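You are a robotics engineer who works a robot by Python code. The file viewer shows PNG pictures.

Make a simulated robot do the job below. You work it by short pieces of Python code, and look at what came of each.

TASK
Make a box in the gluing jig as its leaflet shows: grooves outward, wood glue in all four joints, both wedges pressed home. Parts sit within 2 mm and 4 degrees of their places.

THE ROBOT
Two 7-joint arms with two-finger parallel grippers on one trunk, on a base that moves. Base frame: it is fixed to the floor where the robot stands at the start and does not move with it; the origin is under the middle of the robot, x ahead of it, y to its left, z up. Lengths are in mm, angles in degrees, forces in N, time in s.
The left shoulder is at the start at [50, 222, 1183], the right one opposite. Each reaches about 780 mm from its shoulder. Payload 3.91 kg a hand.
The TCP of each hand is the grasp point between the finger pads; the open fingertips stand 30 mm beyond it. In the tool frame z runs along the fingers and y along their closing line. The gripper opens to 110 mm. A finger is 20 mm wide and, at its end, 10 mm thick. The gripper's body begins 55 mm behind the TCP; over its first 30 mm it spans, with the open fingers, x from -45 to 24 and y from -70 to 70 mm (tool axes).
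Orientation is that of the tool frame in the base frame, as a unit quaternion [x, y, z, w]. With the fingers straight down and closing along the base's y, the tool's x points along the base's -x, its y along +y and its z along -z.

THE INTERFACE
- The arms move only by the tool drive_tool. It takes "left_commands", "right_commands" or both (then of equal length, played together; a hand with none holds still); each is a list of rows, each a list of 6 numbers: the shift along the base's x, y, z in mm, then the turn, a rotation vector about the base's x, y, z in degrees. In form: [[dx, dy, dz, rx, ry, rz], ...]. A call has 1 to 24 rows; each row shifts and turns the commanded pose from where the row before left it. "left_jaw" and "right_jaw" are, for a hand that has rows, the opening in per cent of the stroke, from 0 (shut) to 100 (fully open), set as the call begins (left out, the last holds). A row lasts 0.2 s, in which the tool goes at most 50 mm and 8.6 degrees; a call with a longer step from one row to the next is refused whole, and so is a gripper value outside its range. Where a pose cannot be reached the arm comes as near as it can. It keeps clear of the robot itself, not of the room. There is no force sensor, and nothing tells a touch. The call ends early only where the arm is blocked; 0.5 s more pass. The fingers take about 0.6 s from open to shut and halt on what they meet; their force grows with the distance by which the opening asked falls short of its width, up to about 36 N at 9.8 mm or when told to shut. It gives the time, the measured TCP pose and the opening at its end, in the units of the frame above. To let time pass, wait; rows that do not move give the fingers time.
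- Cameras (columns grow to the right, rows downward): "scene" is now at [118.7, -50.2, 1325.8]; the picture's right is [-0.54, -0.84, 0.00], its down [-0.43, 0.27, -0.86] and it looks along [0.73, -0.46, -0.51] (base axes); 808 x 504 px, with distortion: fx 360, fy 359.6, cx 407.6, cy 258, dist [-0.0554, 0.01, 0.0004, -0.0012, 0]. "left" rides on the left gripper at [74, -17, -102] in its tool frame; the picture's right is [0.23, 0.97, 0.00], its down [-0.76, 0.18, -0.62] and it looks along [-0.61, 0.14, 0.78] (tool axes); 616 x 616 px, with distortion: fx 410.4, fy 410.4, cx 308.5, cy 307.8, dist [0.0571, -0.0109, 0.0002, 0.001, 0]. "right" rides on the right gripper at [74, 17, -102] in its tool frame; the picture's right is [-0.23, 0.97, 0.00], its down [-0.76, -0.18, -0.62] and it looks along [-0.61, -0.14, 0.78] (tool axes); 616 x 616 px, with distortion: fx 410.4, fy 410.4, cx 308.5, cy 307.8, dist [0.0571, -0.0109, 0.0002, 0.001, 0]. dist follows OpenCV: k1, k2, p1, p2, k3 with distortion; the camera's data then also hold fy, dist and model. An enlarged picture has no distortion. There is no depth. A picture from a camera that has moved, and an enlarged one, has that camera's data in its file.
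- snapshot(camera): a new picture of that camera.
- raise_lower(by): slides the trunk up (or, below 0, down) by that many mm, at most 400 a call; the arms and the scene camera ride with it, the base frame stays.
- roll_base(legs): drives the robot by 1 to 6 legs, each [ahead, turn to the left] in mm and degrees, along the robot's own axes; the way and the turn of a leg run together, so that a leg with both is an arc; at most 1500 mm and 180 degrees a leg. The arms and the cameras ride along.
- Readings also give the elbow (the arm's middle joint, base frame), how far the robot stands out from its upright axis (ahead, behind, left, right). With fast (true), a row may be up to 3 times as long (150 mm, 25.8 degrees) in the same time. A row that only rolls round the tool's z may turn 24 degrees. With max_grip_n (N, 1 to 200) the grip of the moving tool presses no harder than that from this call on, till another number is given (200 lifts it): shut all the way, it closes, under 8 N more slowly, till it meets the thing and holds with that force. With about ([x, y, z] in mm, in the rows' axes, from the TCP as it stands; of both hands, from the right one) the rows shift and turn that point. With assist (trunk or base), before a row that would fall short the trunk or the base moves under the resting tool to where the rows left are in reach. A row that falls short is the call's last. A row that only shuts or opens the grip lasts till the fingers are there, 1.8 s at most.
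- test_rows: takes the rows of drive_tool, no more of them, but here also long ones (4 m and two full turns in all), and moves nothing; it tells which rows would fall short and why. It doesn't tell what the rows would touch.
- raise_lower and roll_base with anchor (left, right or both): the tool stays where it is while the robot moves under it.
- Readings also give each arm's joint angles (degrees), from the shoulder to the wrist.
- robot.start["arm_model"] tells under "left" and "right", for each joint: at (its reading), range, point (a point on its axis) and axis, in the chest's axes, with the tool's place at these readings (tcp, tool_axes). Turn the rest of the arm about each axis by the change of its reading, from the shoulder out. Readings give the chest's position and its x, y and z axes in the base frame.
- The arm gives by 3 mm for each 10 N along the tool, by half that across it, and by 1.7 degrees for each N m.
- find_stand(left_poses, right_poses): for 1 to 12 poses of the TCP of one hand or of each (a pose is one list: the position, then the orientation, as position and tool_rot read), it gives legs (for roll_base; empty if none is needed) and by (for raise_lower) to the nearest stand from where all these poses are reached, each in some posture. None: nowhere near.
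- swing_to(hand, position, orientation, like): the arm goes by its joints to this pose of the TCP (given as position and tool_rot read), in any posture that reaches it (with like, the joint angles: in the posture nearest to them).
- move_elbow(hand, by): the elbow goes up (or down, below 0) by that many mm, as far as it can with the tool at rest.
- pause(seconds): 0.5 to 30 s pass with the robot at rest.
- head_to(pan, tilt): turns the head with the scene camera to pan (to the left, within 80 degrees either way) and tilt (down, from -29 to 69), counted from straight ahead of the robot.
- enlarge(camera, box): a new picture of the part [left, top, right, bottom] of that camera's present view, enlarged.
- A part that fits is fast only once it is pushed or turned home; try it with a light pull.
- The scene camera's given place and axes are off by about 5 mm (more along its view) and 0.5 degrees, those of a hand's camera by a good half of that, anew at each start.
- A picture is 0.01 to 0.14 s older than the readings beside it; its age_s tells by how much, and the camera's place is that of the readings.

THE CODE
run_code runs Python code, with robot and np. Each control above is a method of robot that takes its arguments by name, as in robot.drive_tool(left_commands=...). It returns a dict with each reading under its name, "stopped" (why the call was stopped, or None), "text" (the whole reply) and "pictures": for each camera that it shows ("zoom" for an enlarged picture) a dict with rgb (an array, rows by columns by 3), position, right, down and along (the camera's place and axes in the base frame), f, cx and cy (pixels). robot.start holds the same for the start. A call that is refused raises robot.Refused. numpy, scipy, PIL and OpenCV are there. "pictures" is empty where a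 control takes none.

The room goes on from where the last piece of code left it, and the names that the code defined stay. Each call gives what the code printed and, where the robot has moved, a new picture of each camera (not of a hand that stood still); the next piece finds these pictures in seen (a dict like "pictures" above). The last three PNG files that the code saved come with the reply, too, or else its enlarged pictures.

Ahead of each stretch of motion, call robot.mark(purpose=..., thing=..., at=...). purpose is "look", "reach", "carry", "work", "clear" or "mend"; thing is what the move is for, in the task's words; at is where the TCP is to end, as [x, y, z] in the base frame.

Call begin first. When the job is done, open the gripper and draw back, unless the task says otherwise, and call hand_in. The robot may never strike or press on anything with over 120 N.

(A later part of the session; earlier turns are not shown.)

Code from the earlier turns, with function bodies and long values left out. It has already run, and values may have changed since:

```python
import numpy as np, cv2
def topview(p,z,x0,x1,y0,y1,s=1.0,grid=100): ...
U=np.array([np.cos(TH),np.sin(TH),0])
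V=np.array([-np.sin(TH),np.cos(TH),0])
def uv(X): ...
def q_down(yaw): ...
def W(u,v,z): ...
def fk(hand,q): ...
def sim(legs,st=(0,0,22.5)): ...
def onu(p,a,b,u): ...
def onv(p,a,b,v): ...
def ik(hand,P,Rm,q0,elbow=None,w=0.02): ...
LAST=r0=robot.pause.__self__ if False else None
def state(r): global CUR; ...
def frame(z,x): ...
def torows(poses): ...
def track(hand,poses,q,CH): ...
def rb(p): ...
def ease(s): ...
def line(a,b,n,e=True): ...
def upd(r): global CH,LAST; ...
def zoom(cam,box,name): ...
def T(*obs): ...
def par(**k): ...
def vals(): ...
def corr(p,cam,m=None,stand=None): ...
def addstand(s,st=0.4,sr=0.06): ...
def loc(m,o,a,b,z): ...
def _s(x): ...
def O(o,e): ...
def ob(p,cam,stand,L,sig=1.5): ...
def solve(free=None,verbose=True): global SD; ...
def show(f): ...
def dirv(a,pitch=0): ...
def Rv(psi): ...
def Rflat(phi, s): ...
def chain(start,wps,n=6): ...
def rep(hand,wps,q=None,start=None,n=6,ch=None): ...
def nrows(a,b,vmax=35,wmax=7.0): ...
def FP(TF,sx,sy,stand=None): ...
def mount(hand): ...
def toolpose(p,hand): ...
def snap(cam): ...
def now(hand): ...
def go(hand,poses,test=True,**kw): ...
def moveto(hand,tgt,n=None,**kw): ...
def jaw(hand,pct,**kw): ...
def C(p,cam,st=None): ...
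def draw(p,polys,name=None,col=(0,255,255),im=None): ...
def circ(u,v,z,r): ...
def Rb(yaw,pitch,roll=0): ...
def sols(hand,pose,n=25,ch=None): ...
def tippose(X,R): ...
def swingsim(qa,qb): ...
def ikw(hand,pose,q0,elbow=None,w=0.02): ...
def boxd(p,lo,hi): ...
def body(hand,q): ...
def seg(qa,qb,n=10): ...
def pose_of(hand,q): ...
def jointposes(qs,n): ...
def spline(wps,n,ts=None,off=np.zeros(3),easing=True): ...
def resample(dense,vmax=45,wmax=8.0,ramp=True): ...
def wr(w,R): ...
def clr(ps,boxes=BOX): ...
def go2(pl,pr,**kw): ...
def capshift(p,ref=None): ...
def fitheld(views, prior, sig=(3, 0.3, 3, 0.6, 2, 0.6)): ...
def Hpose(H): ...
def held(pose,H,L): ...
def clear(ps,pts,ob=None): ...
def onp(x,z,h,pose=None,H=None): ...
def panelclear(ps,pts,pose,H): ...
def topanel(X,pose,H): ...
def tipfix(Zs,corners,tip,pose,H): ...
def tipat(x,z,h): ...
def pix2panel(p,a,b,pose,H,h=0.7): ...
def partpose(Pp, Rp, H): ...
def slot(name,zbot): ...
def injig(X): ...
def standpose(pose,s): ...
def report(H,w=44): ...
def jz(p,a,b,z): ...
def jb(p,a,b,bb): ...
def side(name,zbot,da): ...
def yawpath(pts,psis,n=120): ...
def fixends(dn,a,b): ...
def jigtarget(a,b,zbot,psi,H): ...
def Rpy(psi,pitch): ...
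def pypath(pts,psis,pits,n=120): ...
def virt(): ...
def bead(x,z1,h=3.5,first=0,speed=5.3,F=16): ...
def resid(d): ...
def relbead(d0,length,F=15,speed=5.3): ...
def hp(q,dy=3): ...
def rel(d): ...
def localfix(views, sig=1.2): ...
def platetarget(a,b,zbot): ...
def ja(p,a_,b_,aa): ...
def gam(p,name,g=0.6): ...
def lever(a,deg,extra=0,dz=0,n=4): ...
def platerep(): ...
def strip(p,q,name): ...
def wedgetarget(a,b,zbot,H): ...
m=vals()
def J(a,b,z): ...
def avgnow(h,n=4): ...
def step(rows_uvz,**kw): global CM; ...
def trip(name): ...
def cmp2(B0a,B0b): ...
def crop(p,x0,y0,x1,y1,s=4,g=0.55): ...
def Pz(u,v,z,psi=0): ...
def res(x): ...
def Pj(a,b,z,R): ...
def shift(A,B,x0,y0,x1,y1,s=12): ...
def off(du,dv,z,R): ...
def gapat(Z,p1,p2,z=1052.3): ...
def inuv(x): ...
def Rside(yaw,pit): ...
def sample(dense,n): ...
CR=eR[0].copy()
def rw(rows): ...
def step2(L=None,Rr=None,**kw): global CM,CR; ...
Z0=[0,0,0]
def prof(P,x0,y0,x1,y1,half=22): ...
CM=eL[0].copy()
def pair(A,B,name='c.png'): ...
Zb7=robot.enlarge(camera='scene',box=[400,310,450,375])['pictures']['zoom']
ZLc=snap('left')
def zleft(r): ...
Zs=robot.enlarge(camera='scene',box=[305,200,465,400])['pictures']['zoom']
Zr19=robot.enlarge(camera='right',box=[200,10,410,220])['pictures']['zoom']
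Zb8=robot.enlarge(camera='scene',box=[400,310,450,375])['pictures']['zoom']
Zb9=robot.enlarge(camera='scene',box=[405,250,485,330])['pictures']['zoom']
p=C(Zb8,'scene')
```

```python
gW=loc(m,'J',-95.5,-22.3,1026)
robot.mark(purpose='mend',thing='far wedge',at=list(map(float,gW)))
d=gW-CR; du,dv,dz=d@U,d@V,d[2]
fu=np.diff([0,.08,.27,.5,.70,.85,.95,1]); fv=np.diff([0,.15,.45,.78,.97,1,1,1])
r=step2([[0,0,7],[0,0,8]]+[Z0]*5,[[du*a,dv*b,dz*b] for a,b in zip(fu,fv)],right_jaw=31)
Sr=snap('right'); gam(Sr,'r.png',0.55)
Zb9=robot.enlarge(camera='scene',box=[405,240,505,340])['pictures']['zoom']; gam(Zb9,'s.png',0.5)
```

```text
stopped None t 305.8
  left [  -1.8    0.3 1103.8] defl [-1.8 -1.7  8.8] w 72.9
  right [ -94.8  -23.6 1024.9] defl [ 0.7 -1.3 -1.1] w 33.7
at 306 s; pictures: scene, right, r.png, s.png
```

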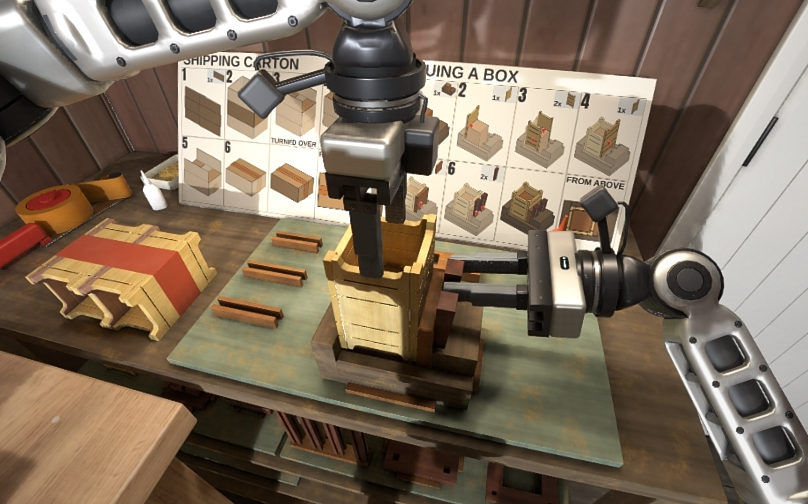

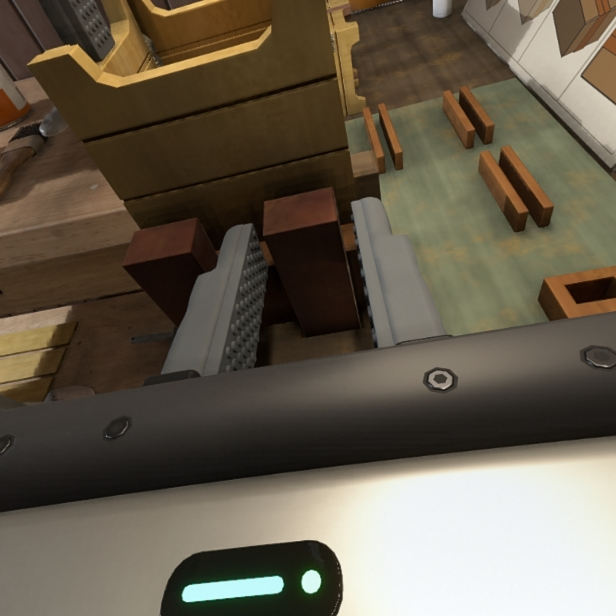

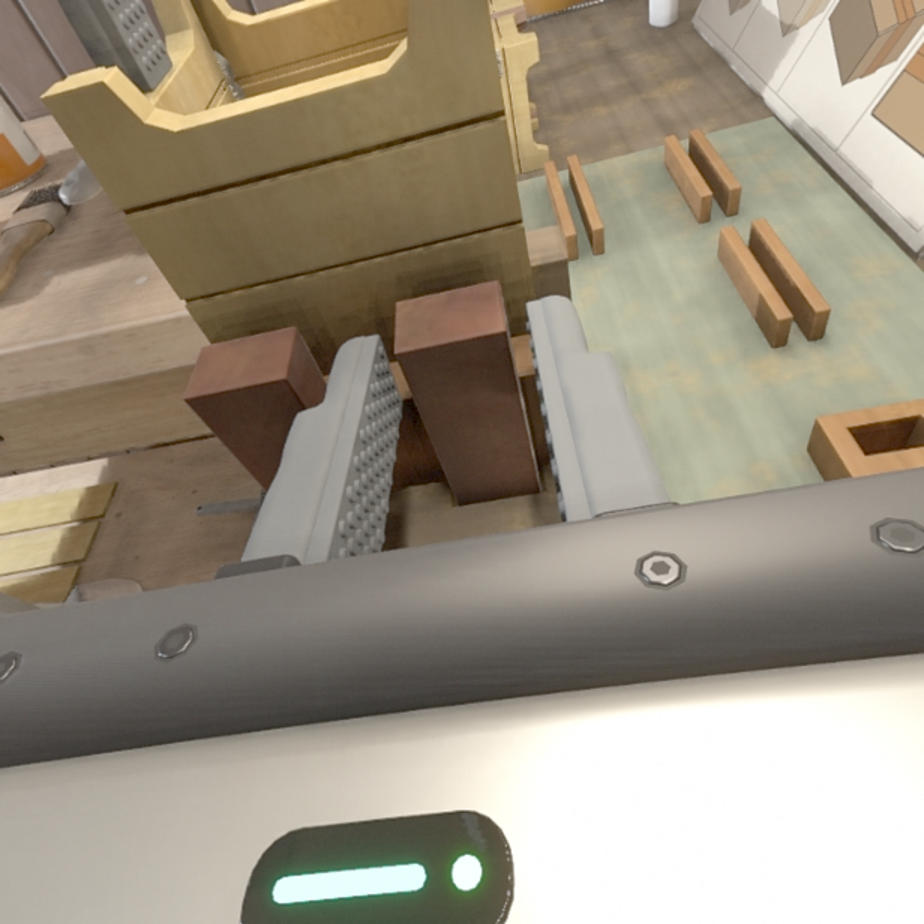

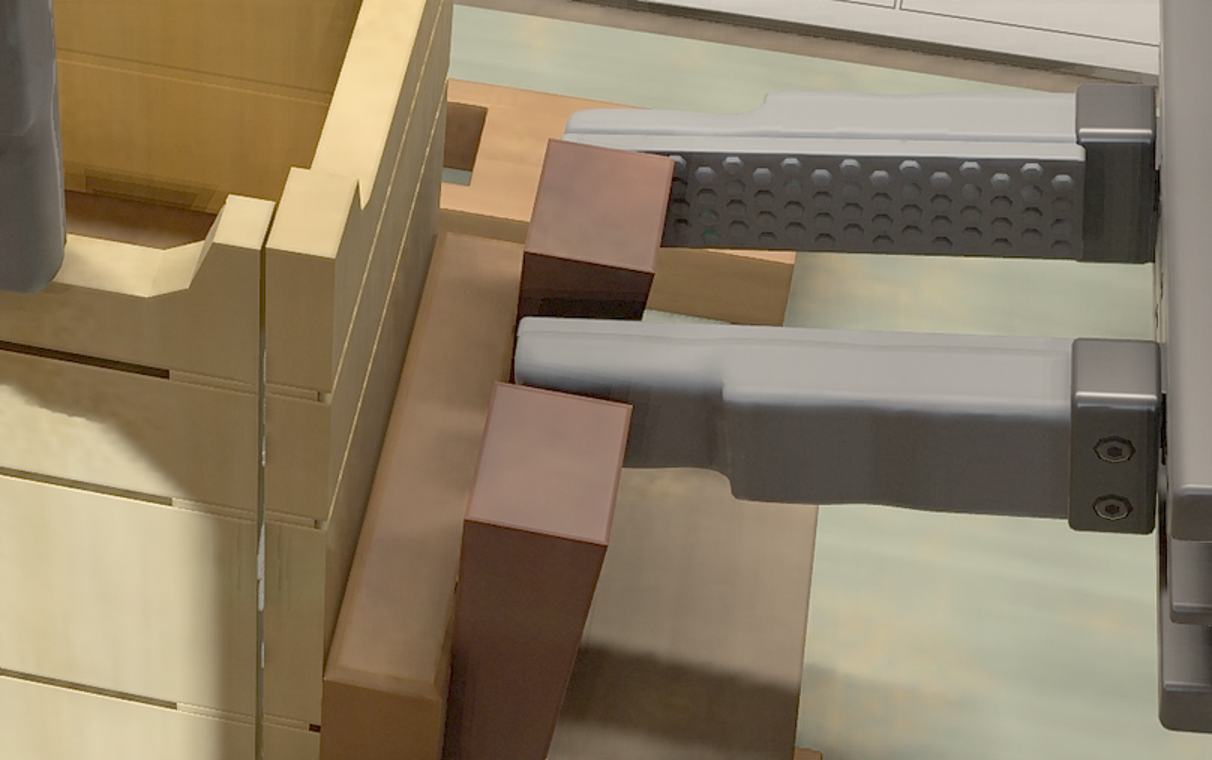

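```python
r=step2([[0,0,-3],[0,0,-3],[0,0,-1],Z0,Z0,Z0,Z0],[[0,-0.3,0],Z0,Z0,[0,0,3],[0,0,5],[0,0,4],[0,0,3]],right_jaw=0)
Sr=snap('right'); gam(Sr,'r.png',0.55)
Zb10=robot.enlarge(camera='scene',box=[305,200,505,400])['pictures']['zoom']; gam(Zb10,'s.png',0.55)
```

```text
stopped None t 307.5
  left [  -1.7    1.5 1103.1] defl [-1.7 -0.5 15.1] w 72.9
  right [ -96.2  -25.3 1039.5] defl [-0.7 -2.7 -1.5] w 22.6
at 308 s; pictures: scene, right, r.png, s.png
```

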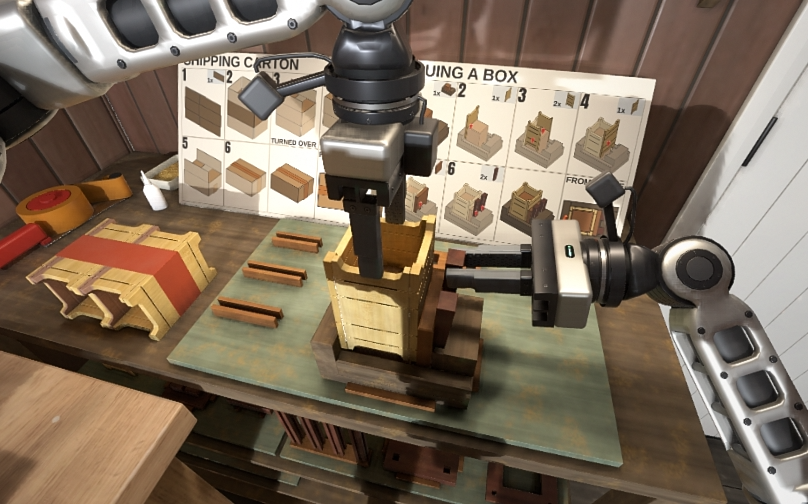

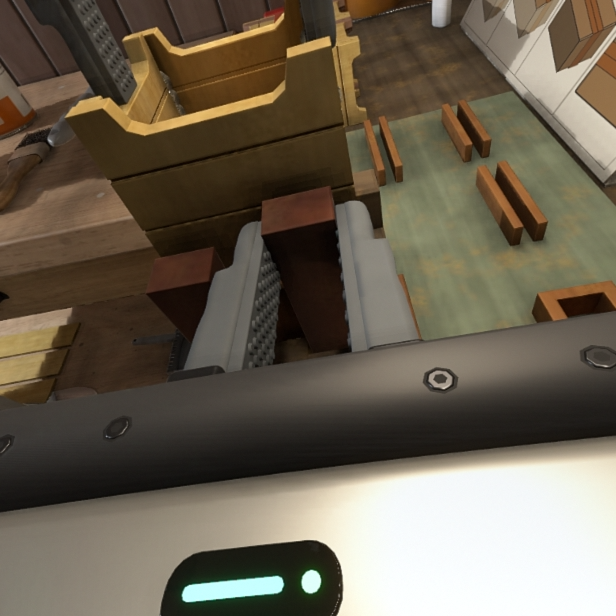

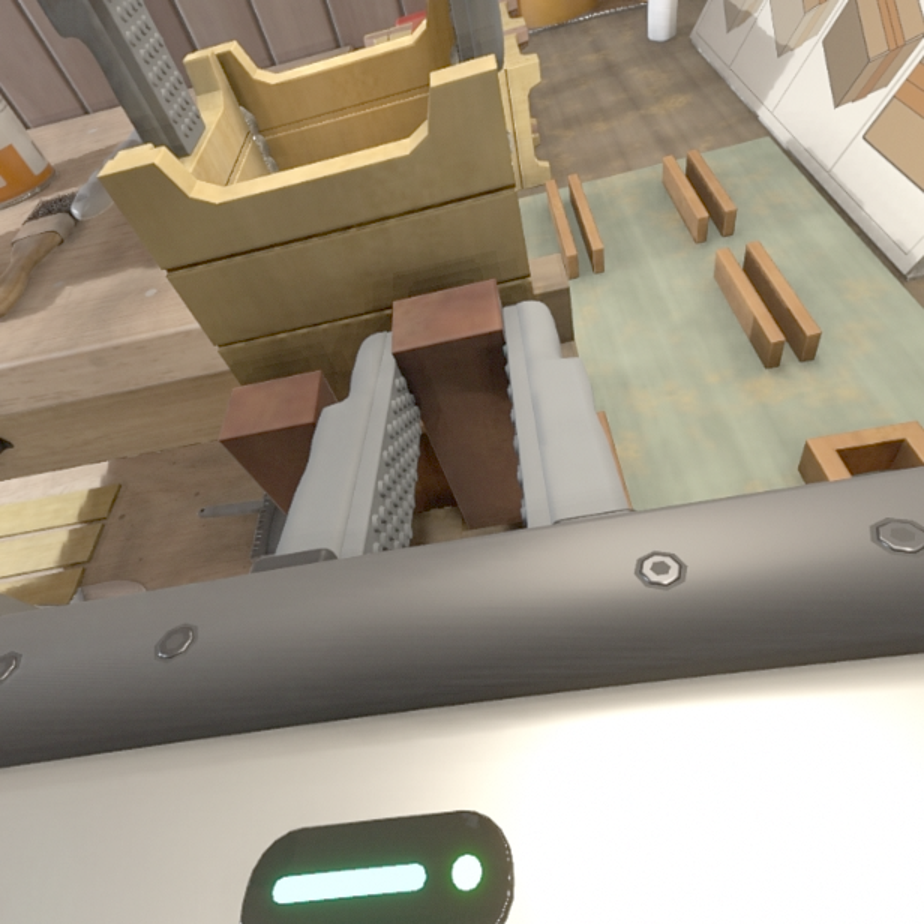

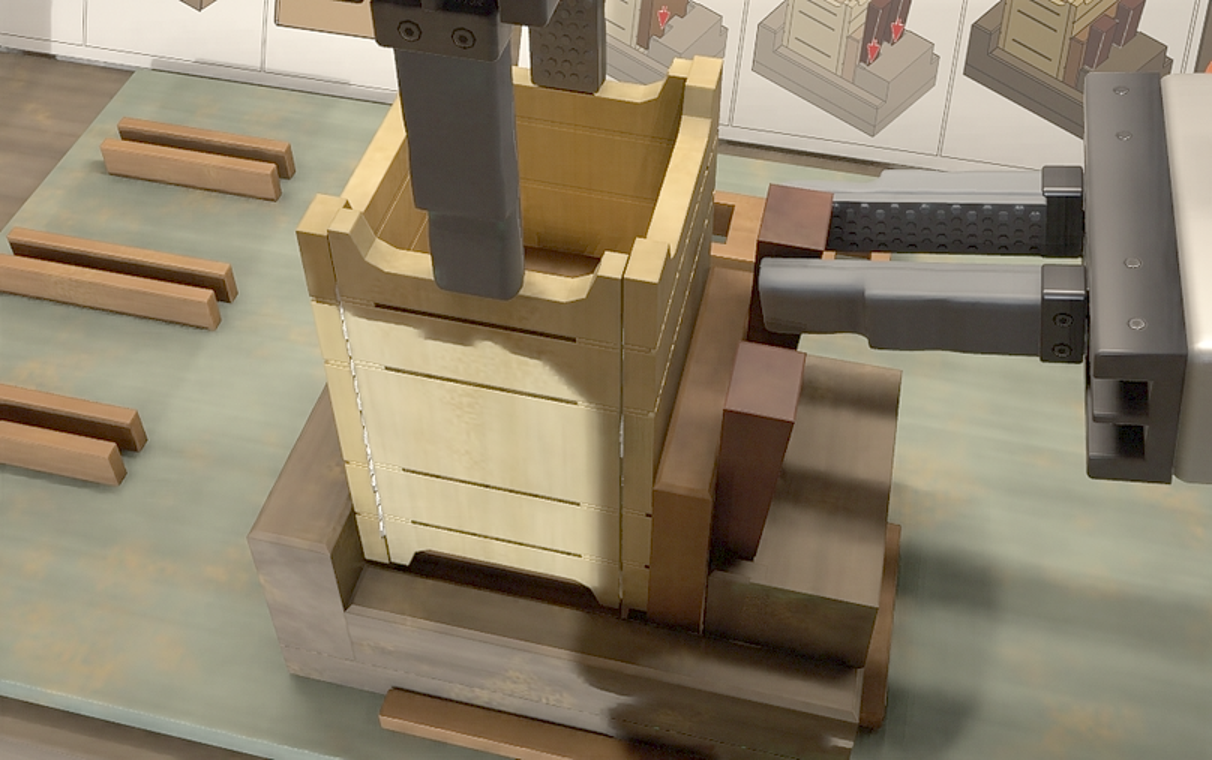

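```python
gW2=loc(m,'J',-95.5,26.0,1026)
robot.mark(purpose='mend',thing='near wedge',at=list(map(float,gW2)))
d=gW2-CR; dv,dz=d@V,d[2]
Rrows=[Z0,[-11,0,0],[-12,0.06*dv,0.15*dz],[-4,0.3*dv,0.3*dz],[1,0.38*dv,0.3*dz],[5,0.24*dv,0.2*dz],[11,0.02*dv,0.05*dz],[10,0,0]]
r=step2([[0,1.2,0]]+[Z0]*7,Rrows,right_jaw=31)
Sr=snap('right'); gam(Sr,'r.png',0.55)
Zb10=robot.enlarge(camera='scene',box=[305,200,505,400])['pictures']['zoom']; gam(Zb10,'s.png',0.55)
```

```text
stopped None t 309.5
  left [  -1.6    0.8 1101.5] defl [-1.6 -2.4 13.5] w 72.9
  right [ -94.8   23.6 1023.6] defl [ 0.5 -2.4 -2.4] w 33.7
at 310 s; pictures: scene, right, r.png, s.png
```

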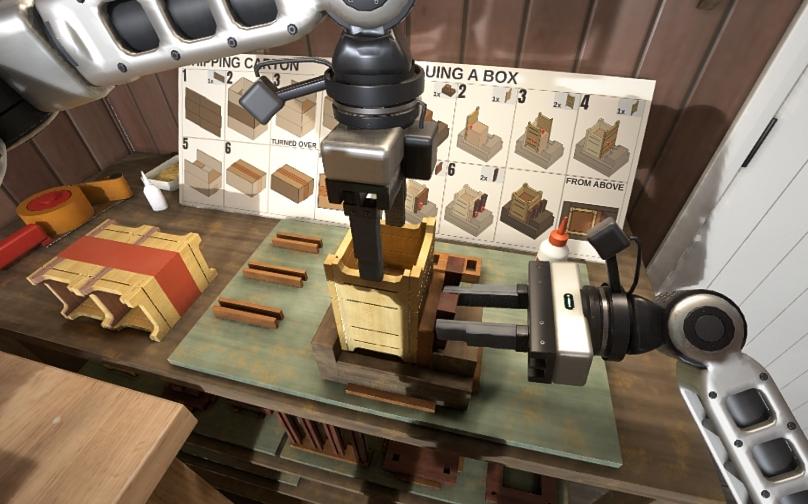

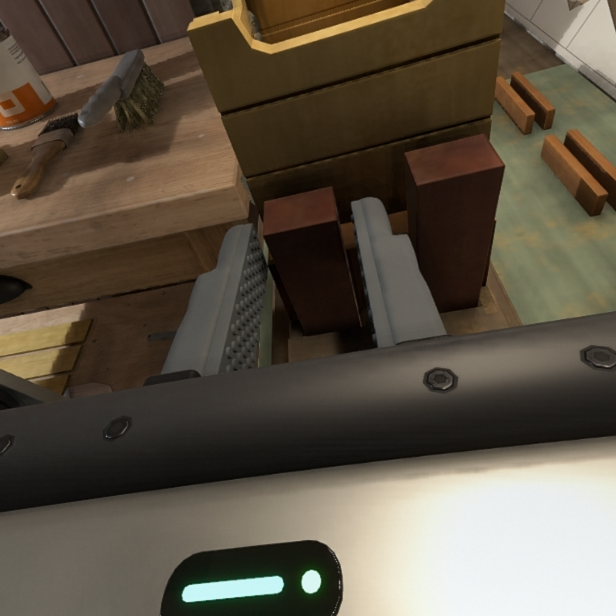

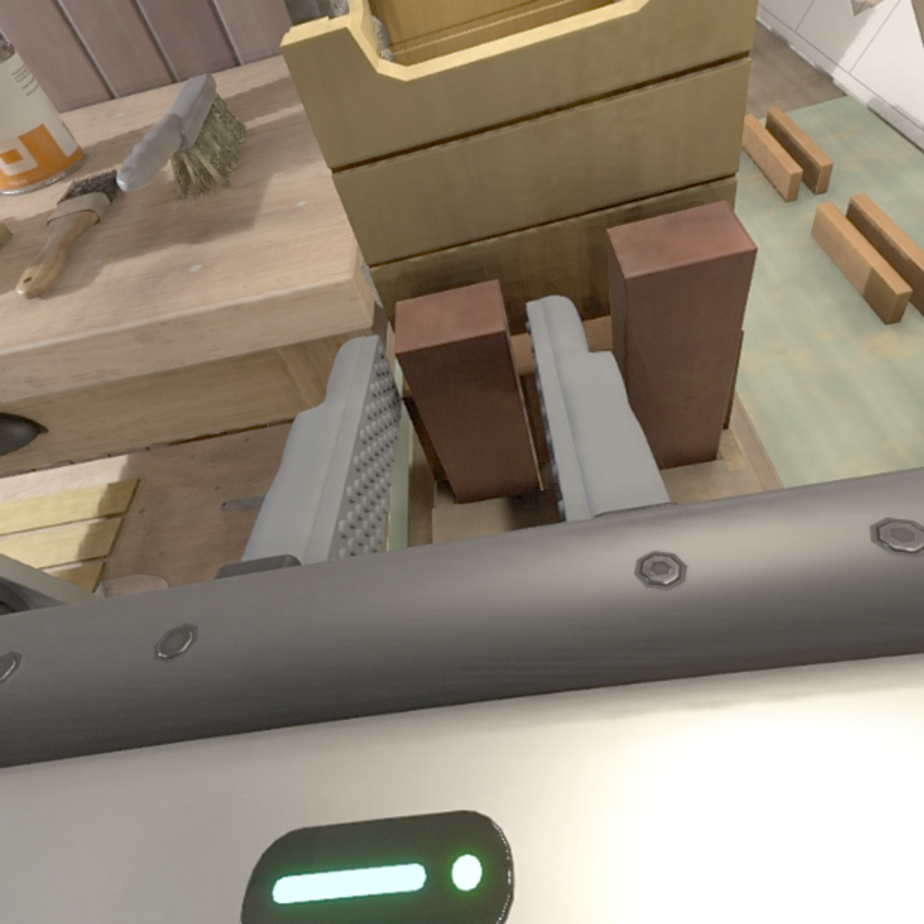

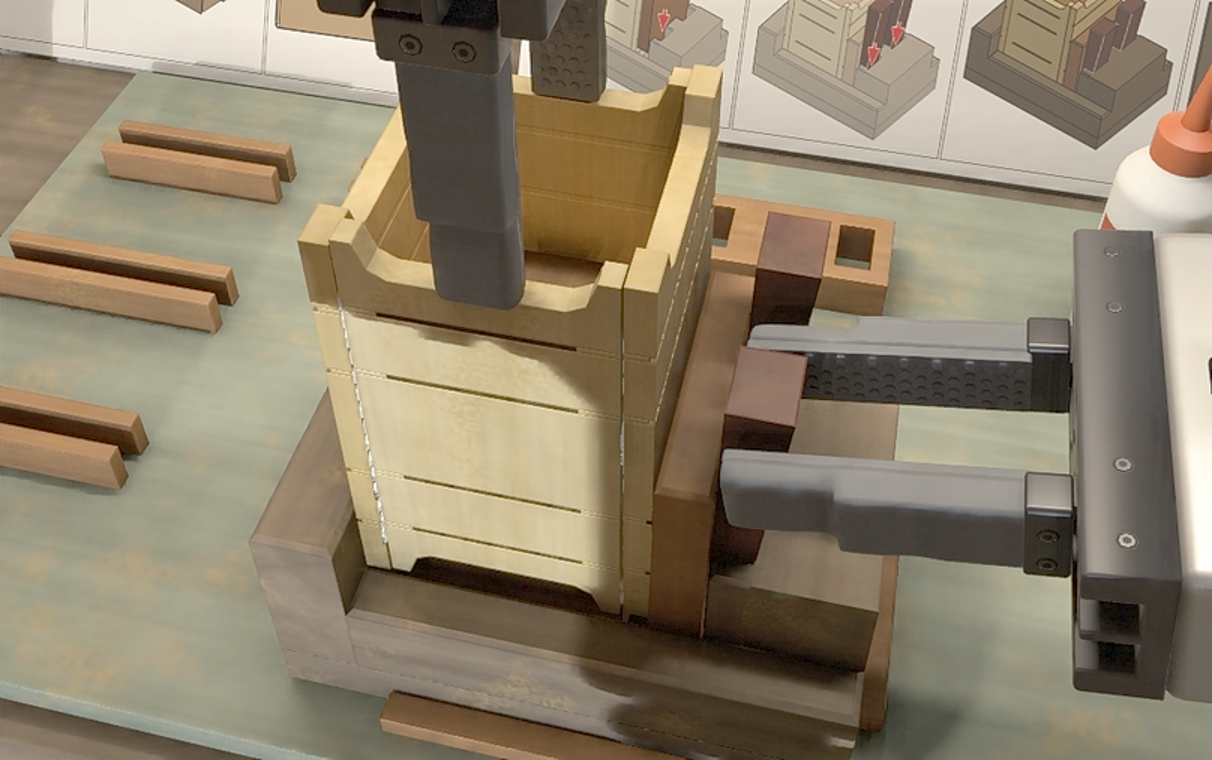

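```python
r=step2([[0,0,-1.5],[0,0,-1.5],Z0,Z0,Z0,Z0,Z0],[[0,-0.2,0],Z0,Z0,[0,0,3],[0,0,5],[0,0,6],[0,0,4]],right_jaw=0)
Zb11=robot.enlarge(camera='scene',box=[400,310,450,375])['pictures']['zoom']
pair(Zb8,Zb11)
Zb10=robot.enlarge(camera='scene',box=[305,200,505,400])['pictures']['zoom']; gam(Zb10,'s.png',0.55)
```

```text
stopped None t 311.3
  left [  -2.1    1.1 1100.8] defl [-2.1 -2.1 15.8] w 72.9
  right [ -95.9   24.5 1043.2] defl [-0.5 -1.3 -0.8] w 22.8
at 311 s; pictures: scene, right, c.png, s.png
```

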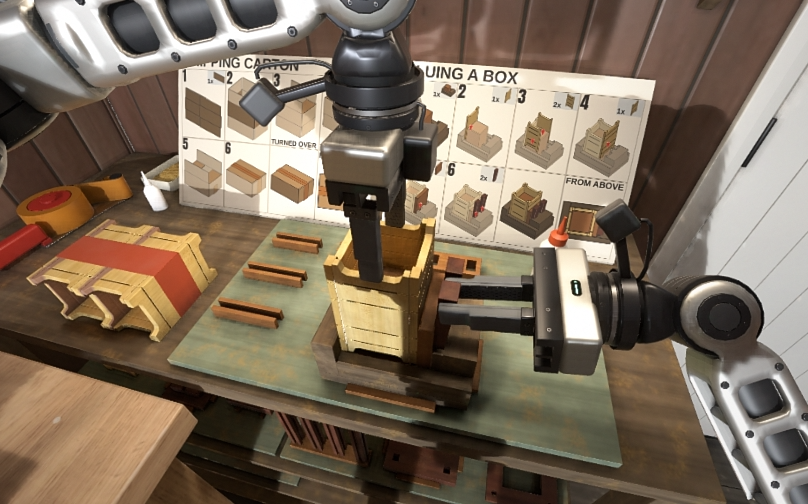

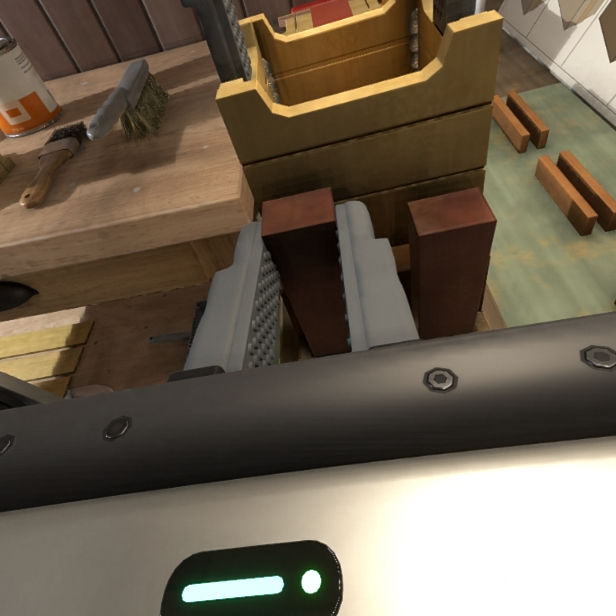

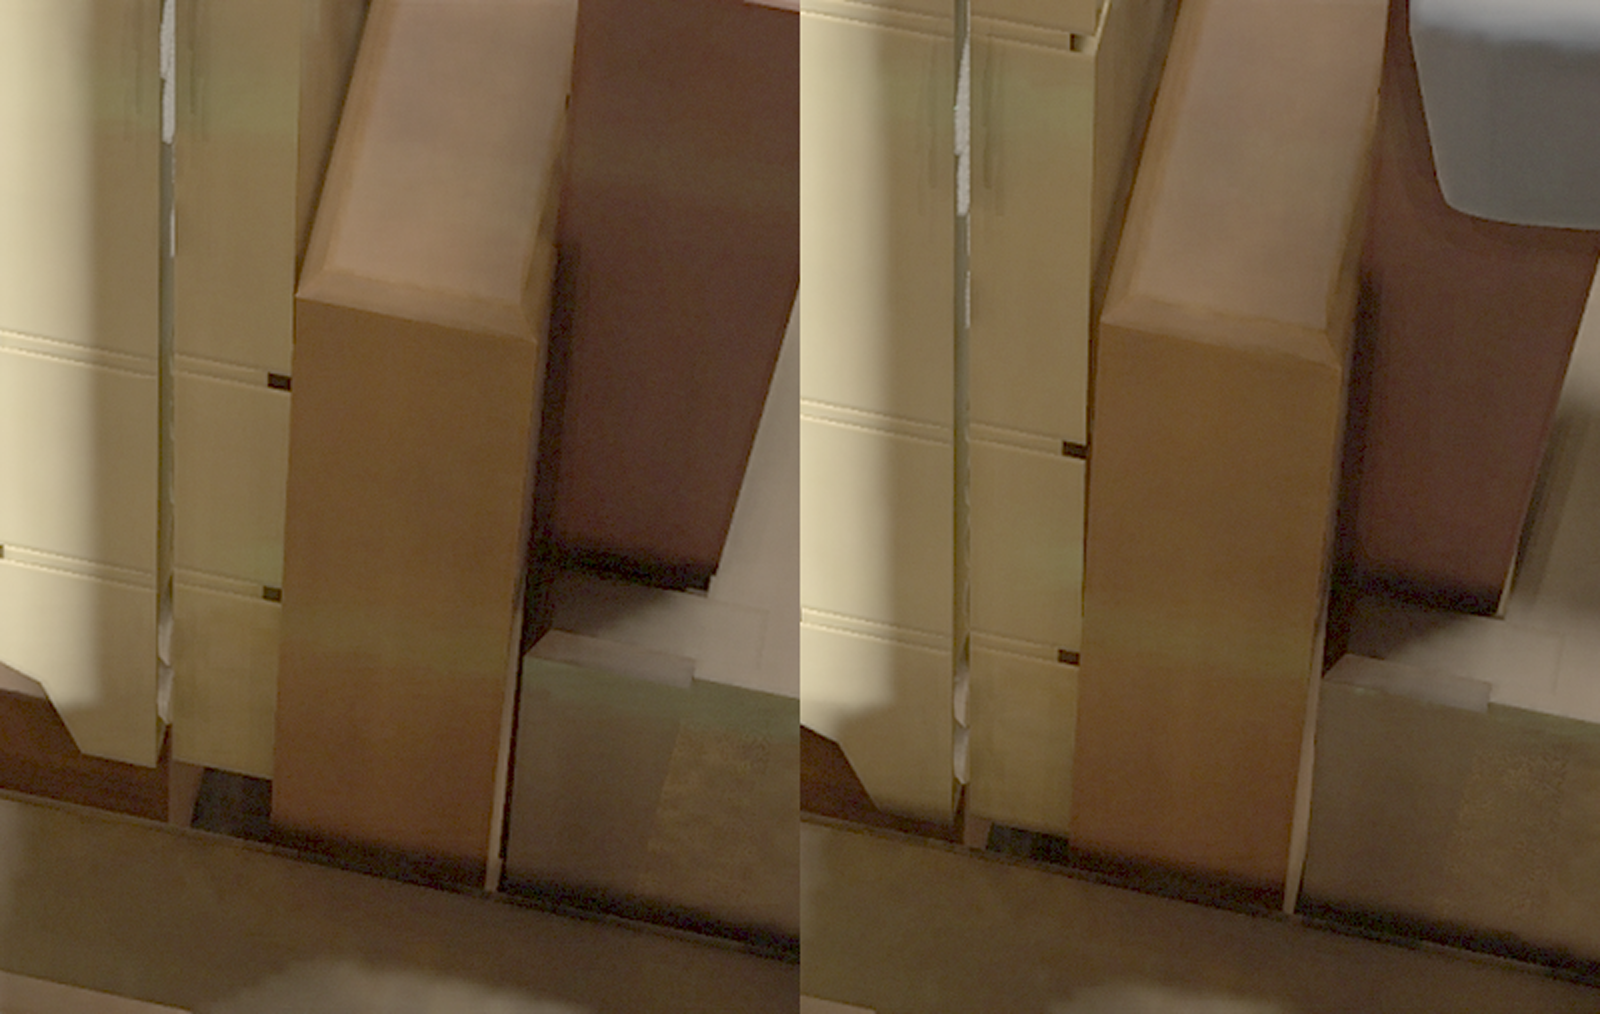

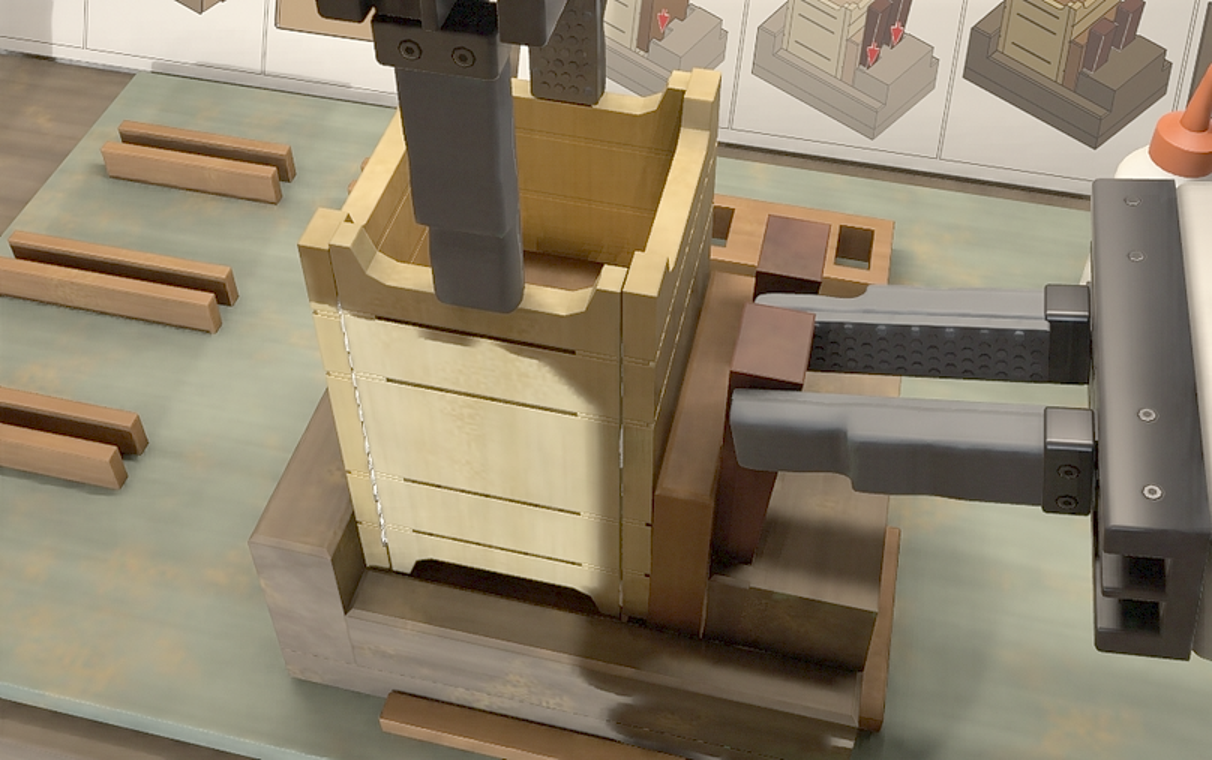

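```python
robot.mark(purpose='mend',thing='box',at=list(map(float,loc(m,'J',-1,0,1070))))
r=step2([[0,0,-4],[0,0,-4],[0,0,-3.5],Z0],None)
Zb12=robot.enlarge(camera='scene',box=[400,310,450,375])['pictures']['zoom']
pair(Zb11,Zb12)
Zb13=robot.enlarge(camera='scene',box=[310,315,375,375])['pictures']['zoom']; gam(Zb13,'s.png',0.5)
Zl=robot.enlarge(camera='left',box=[150,0,500,350])['pictures']['zoom']; gam(Zl,'l.png',0.6)
```

```text
stopped None t 312.2
  left [  -1.6    1.3 1099. ] defl [-1.6 -2.  25.5] w 72.9
  right [ -95.5   24.8 1042.8] defl [-0.1 -1.  -1.2] w 22.8
at 312 s; pictures: scene, c.png, s.png, l.png
```

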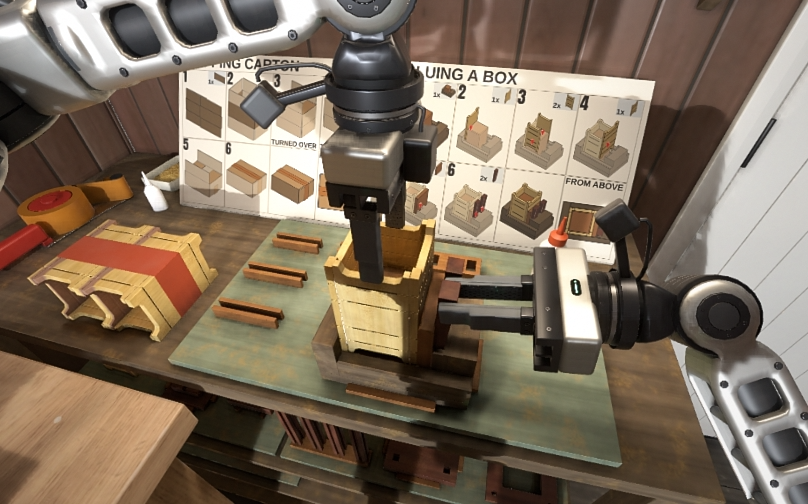

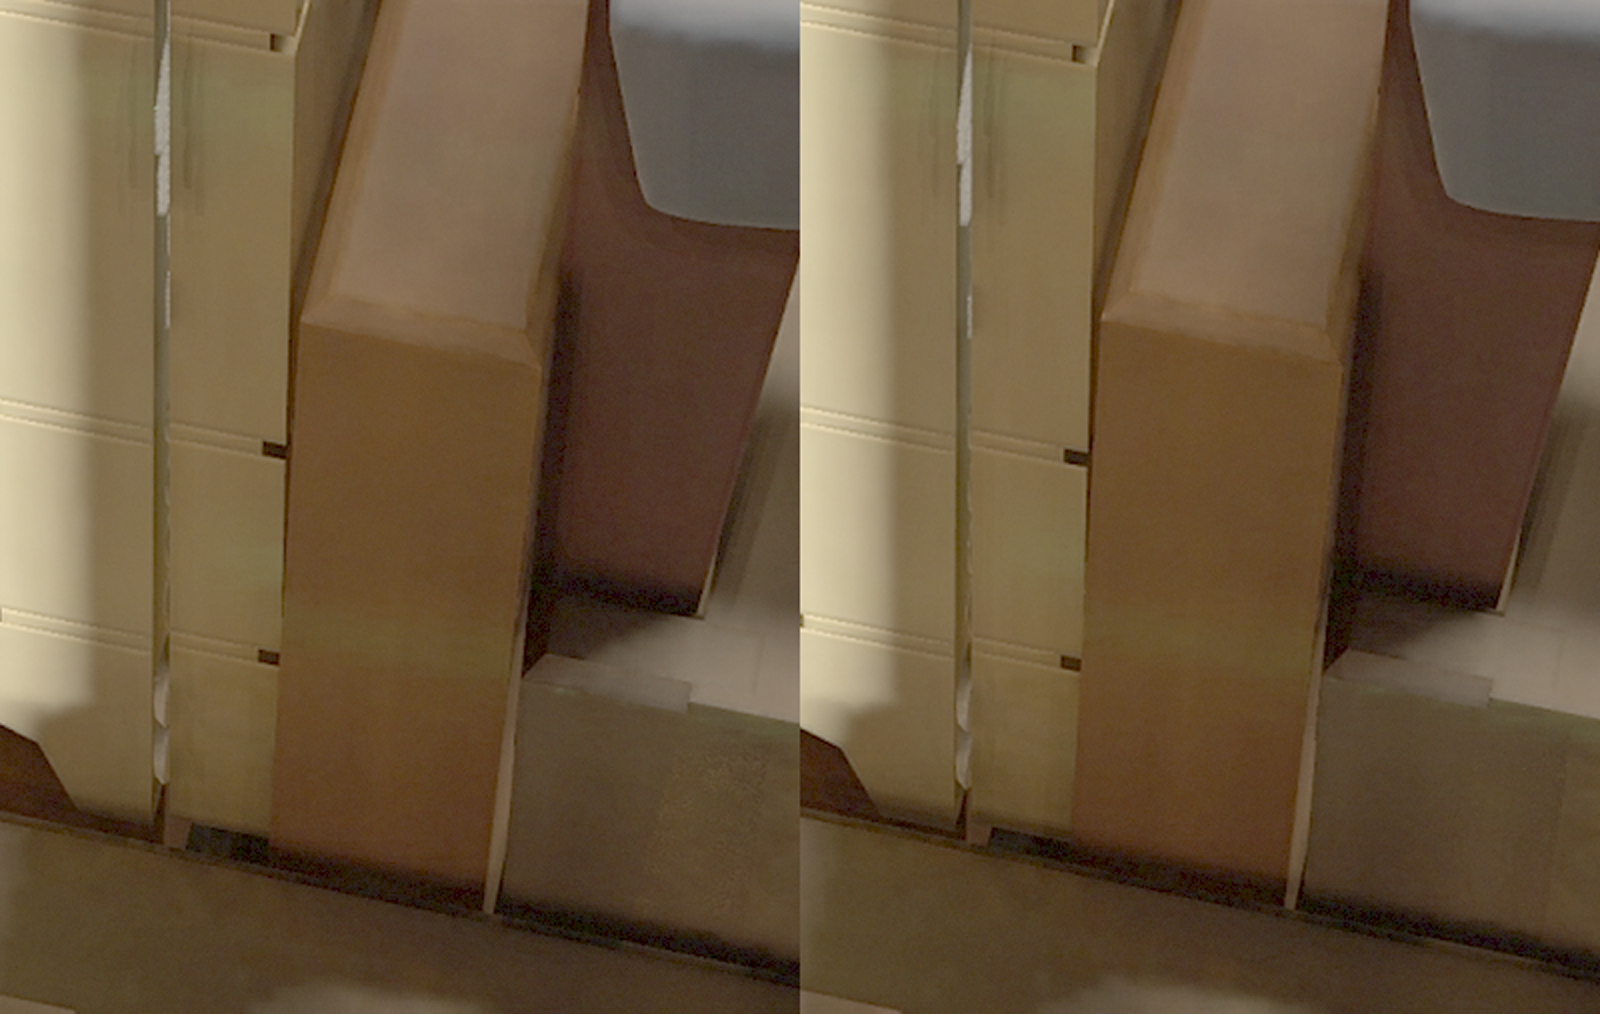

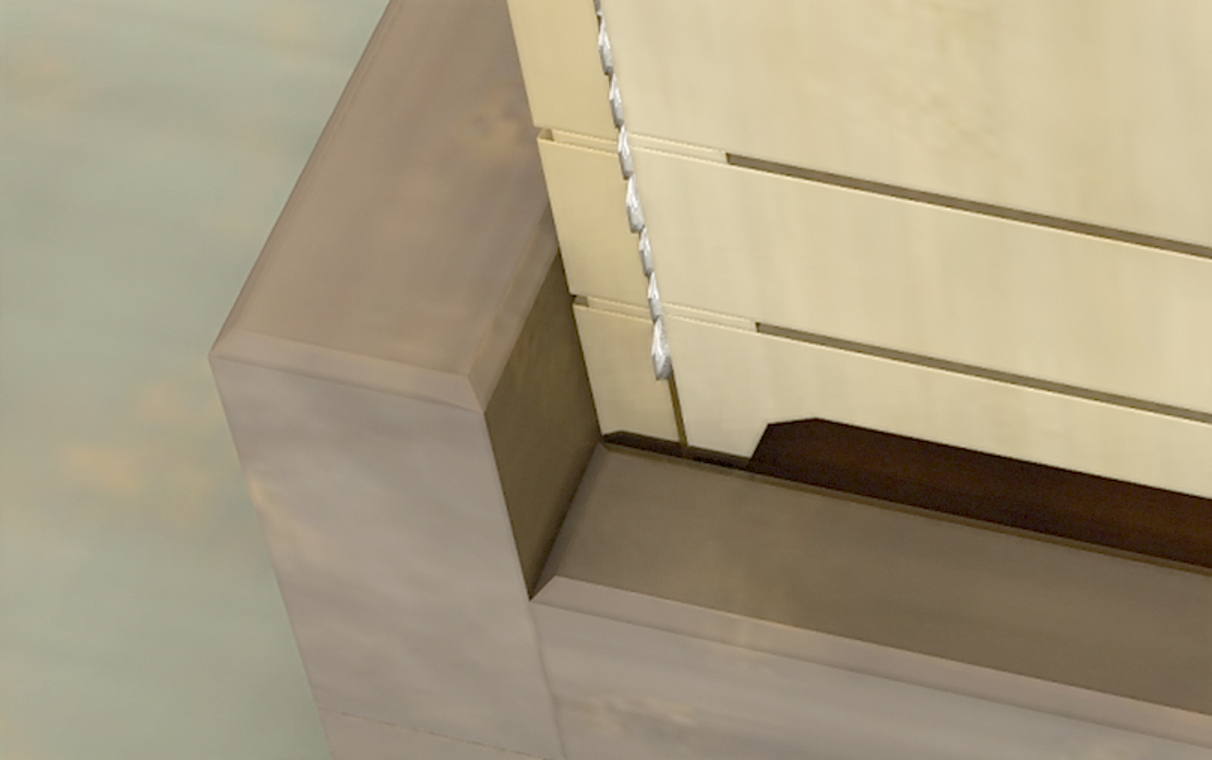

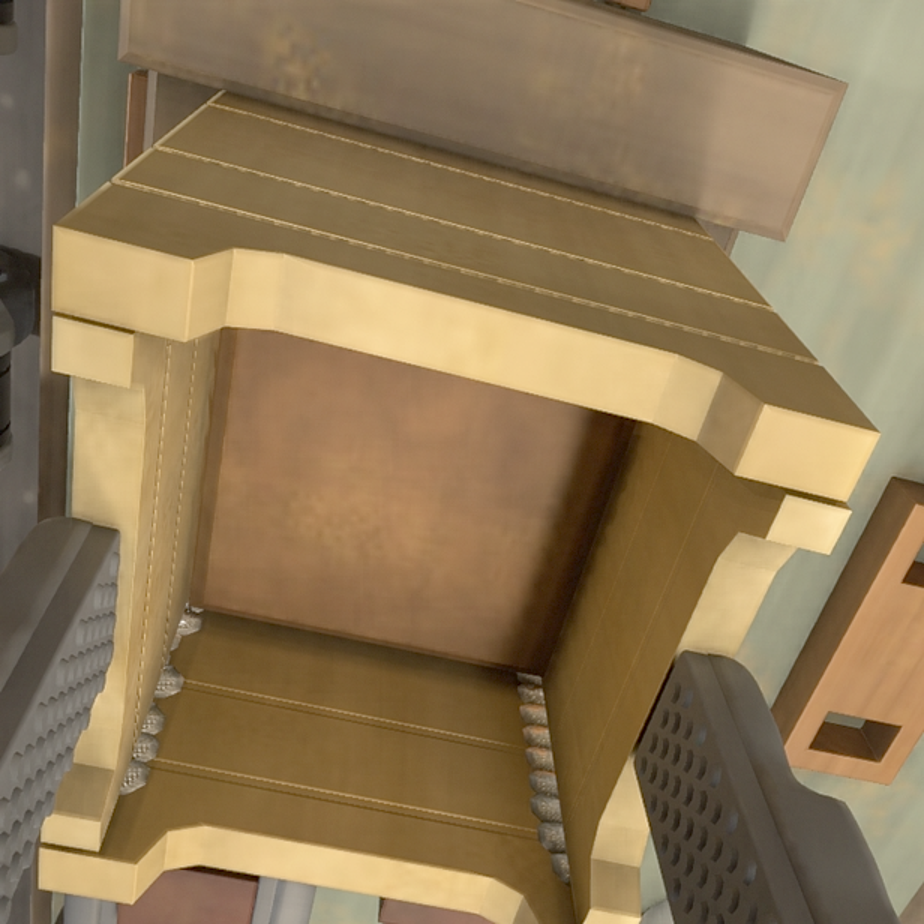

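```python
def press(cap,n,zero=1,maxstep=6,zstop=None):
    global CM
    zs=[]
    for i in range(n):
        z=np.mean([now('left')[0][2],LAST['left_position'][2]])
        if zstop and z<zstop: break
        dz=max(min((z-cap)-CM[2],0),-maxstep)
        r=robot.drive_tool(left_commands=[[0,0,float(dz)/2,0,0,0]]*2+[[0,0,0,0,0,0]]*zero); upd(r); CM=CM+np.array([0,0,dz])
        P=(now('left')[0]+np.array(r['left_position']))/2; d=P-CM
        print(r['t'],r['stopped'],np.round(injig(P),1),np.round([d@U,d@V,d[2]],1))
        if r['stopped']: break
press(31,4)
Zb14=robot.enlarge(camera='scene',box=[400,310,450,375])['pictures']['zoom']
pair(Zb12,Zb14)
```

```text
313.1 stopped in row 3 (left hand): the arm was blocked; the commanded pose is now the measured one [  -1.9   -1.5 1099.2] [-1.9 -4.7 31.2]
at 313 s; pictures: scene, c.png
```

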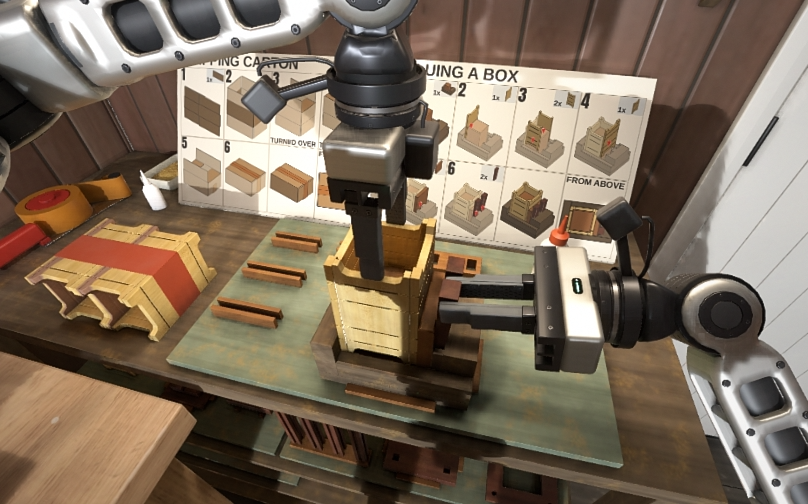

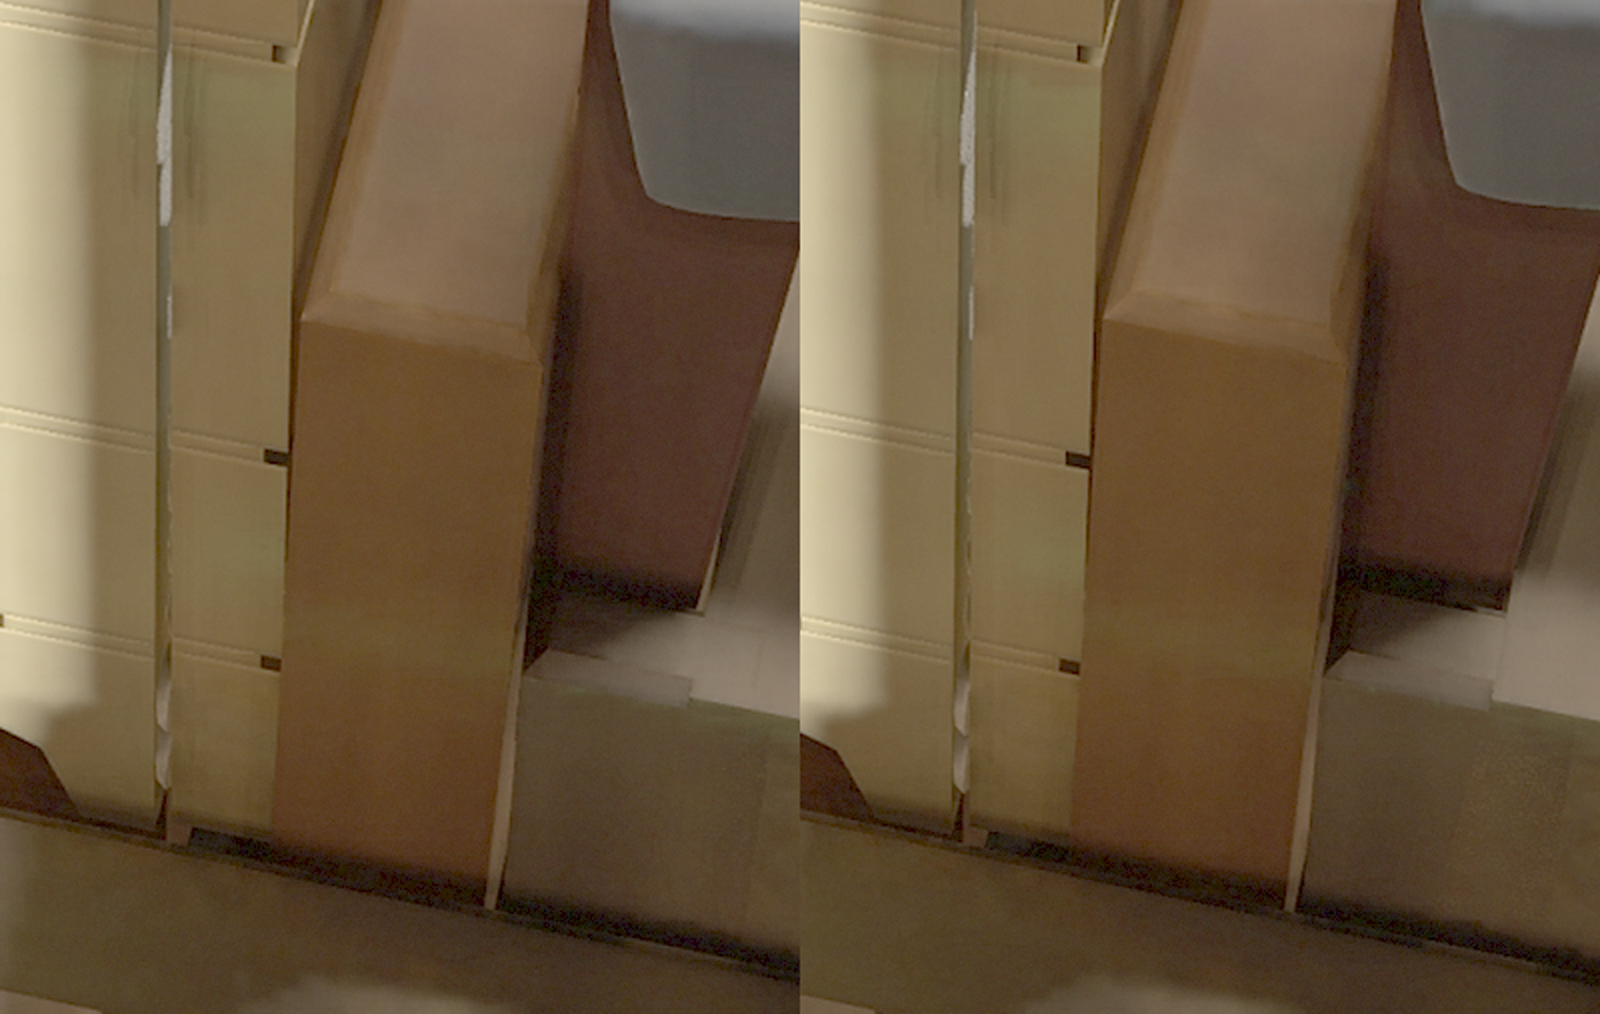

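```python
print(LAST['text'][:400])
PL=(now('left')[0]+np.array(LAST['left_position']))/2; PRr=(now('right')[0]+np.array(LAST['right_position']))/2
print(injig(PL),injig(PRr),injig(CR))
p=C(Zr19,'right')
for nm,pt in dict(farTop=(757,2),farLow=(779,252),nearTop=(6,2),nearLow=(95,268)).items(): print(nm,np.round(ja(p,pt[0]/1.5,pt[1]/1.5,-45.6),2))
Zr20=robot.enlarge(camera='right',box=[200,0,540,340])['pictures']['zoom']; gam(Zr20,'r.png',0.5)
Zs=robot.enlarge(camera='scene',box=[335,325,425,385])['pictures']['zoom']; gam(Zs,'s.png',0.4)
Zl=robot.enlarge(camera='left',box=[150,0,500,350])['pictures']['zoom']; gam(Zl,'l.png',0.6)
```

```text
t: 313.1
left_position: [772.6, -375.9, 1099.3]
left_tool_rot: [0.981, -0.194, 0.001, 0.001]
left_gripper_width: 72.9
left_joint angles: [101.7, 35.1, -82.7, 110.4, 103.9, -99.7, -12.6]
left_elbow: [1053.8, -403.1, 1237.3]
right_position: [694.6, -318.9, 1042.9]
right_tool_rot: [0.755, -0.149, 0.627, 0.124]
right_gripper_width: 22.8
right_joint angles: [20.7, 22.9, -26.3, 119.8, 90.8, -64.4, 136.5
[  -1.87   -1.5  1099.15] [ -96.36   23.46 1042.15] [ -95.31   25.8  1044.  ]
farTop [ -45.6   -46.94 1034.34]
farLow [ -45.6   -46.93 1005.96]
nearTop [ -45.6    40.62 1054.76]
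nearLow [ -45.6    41.13 1025.  ]
at 313 s; pictures: r.png, s.png, l.png
```

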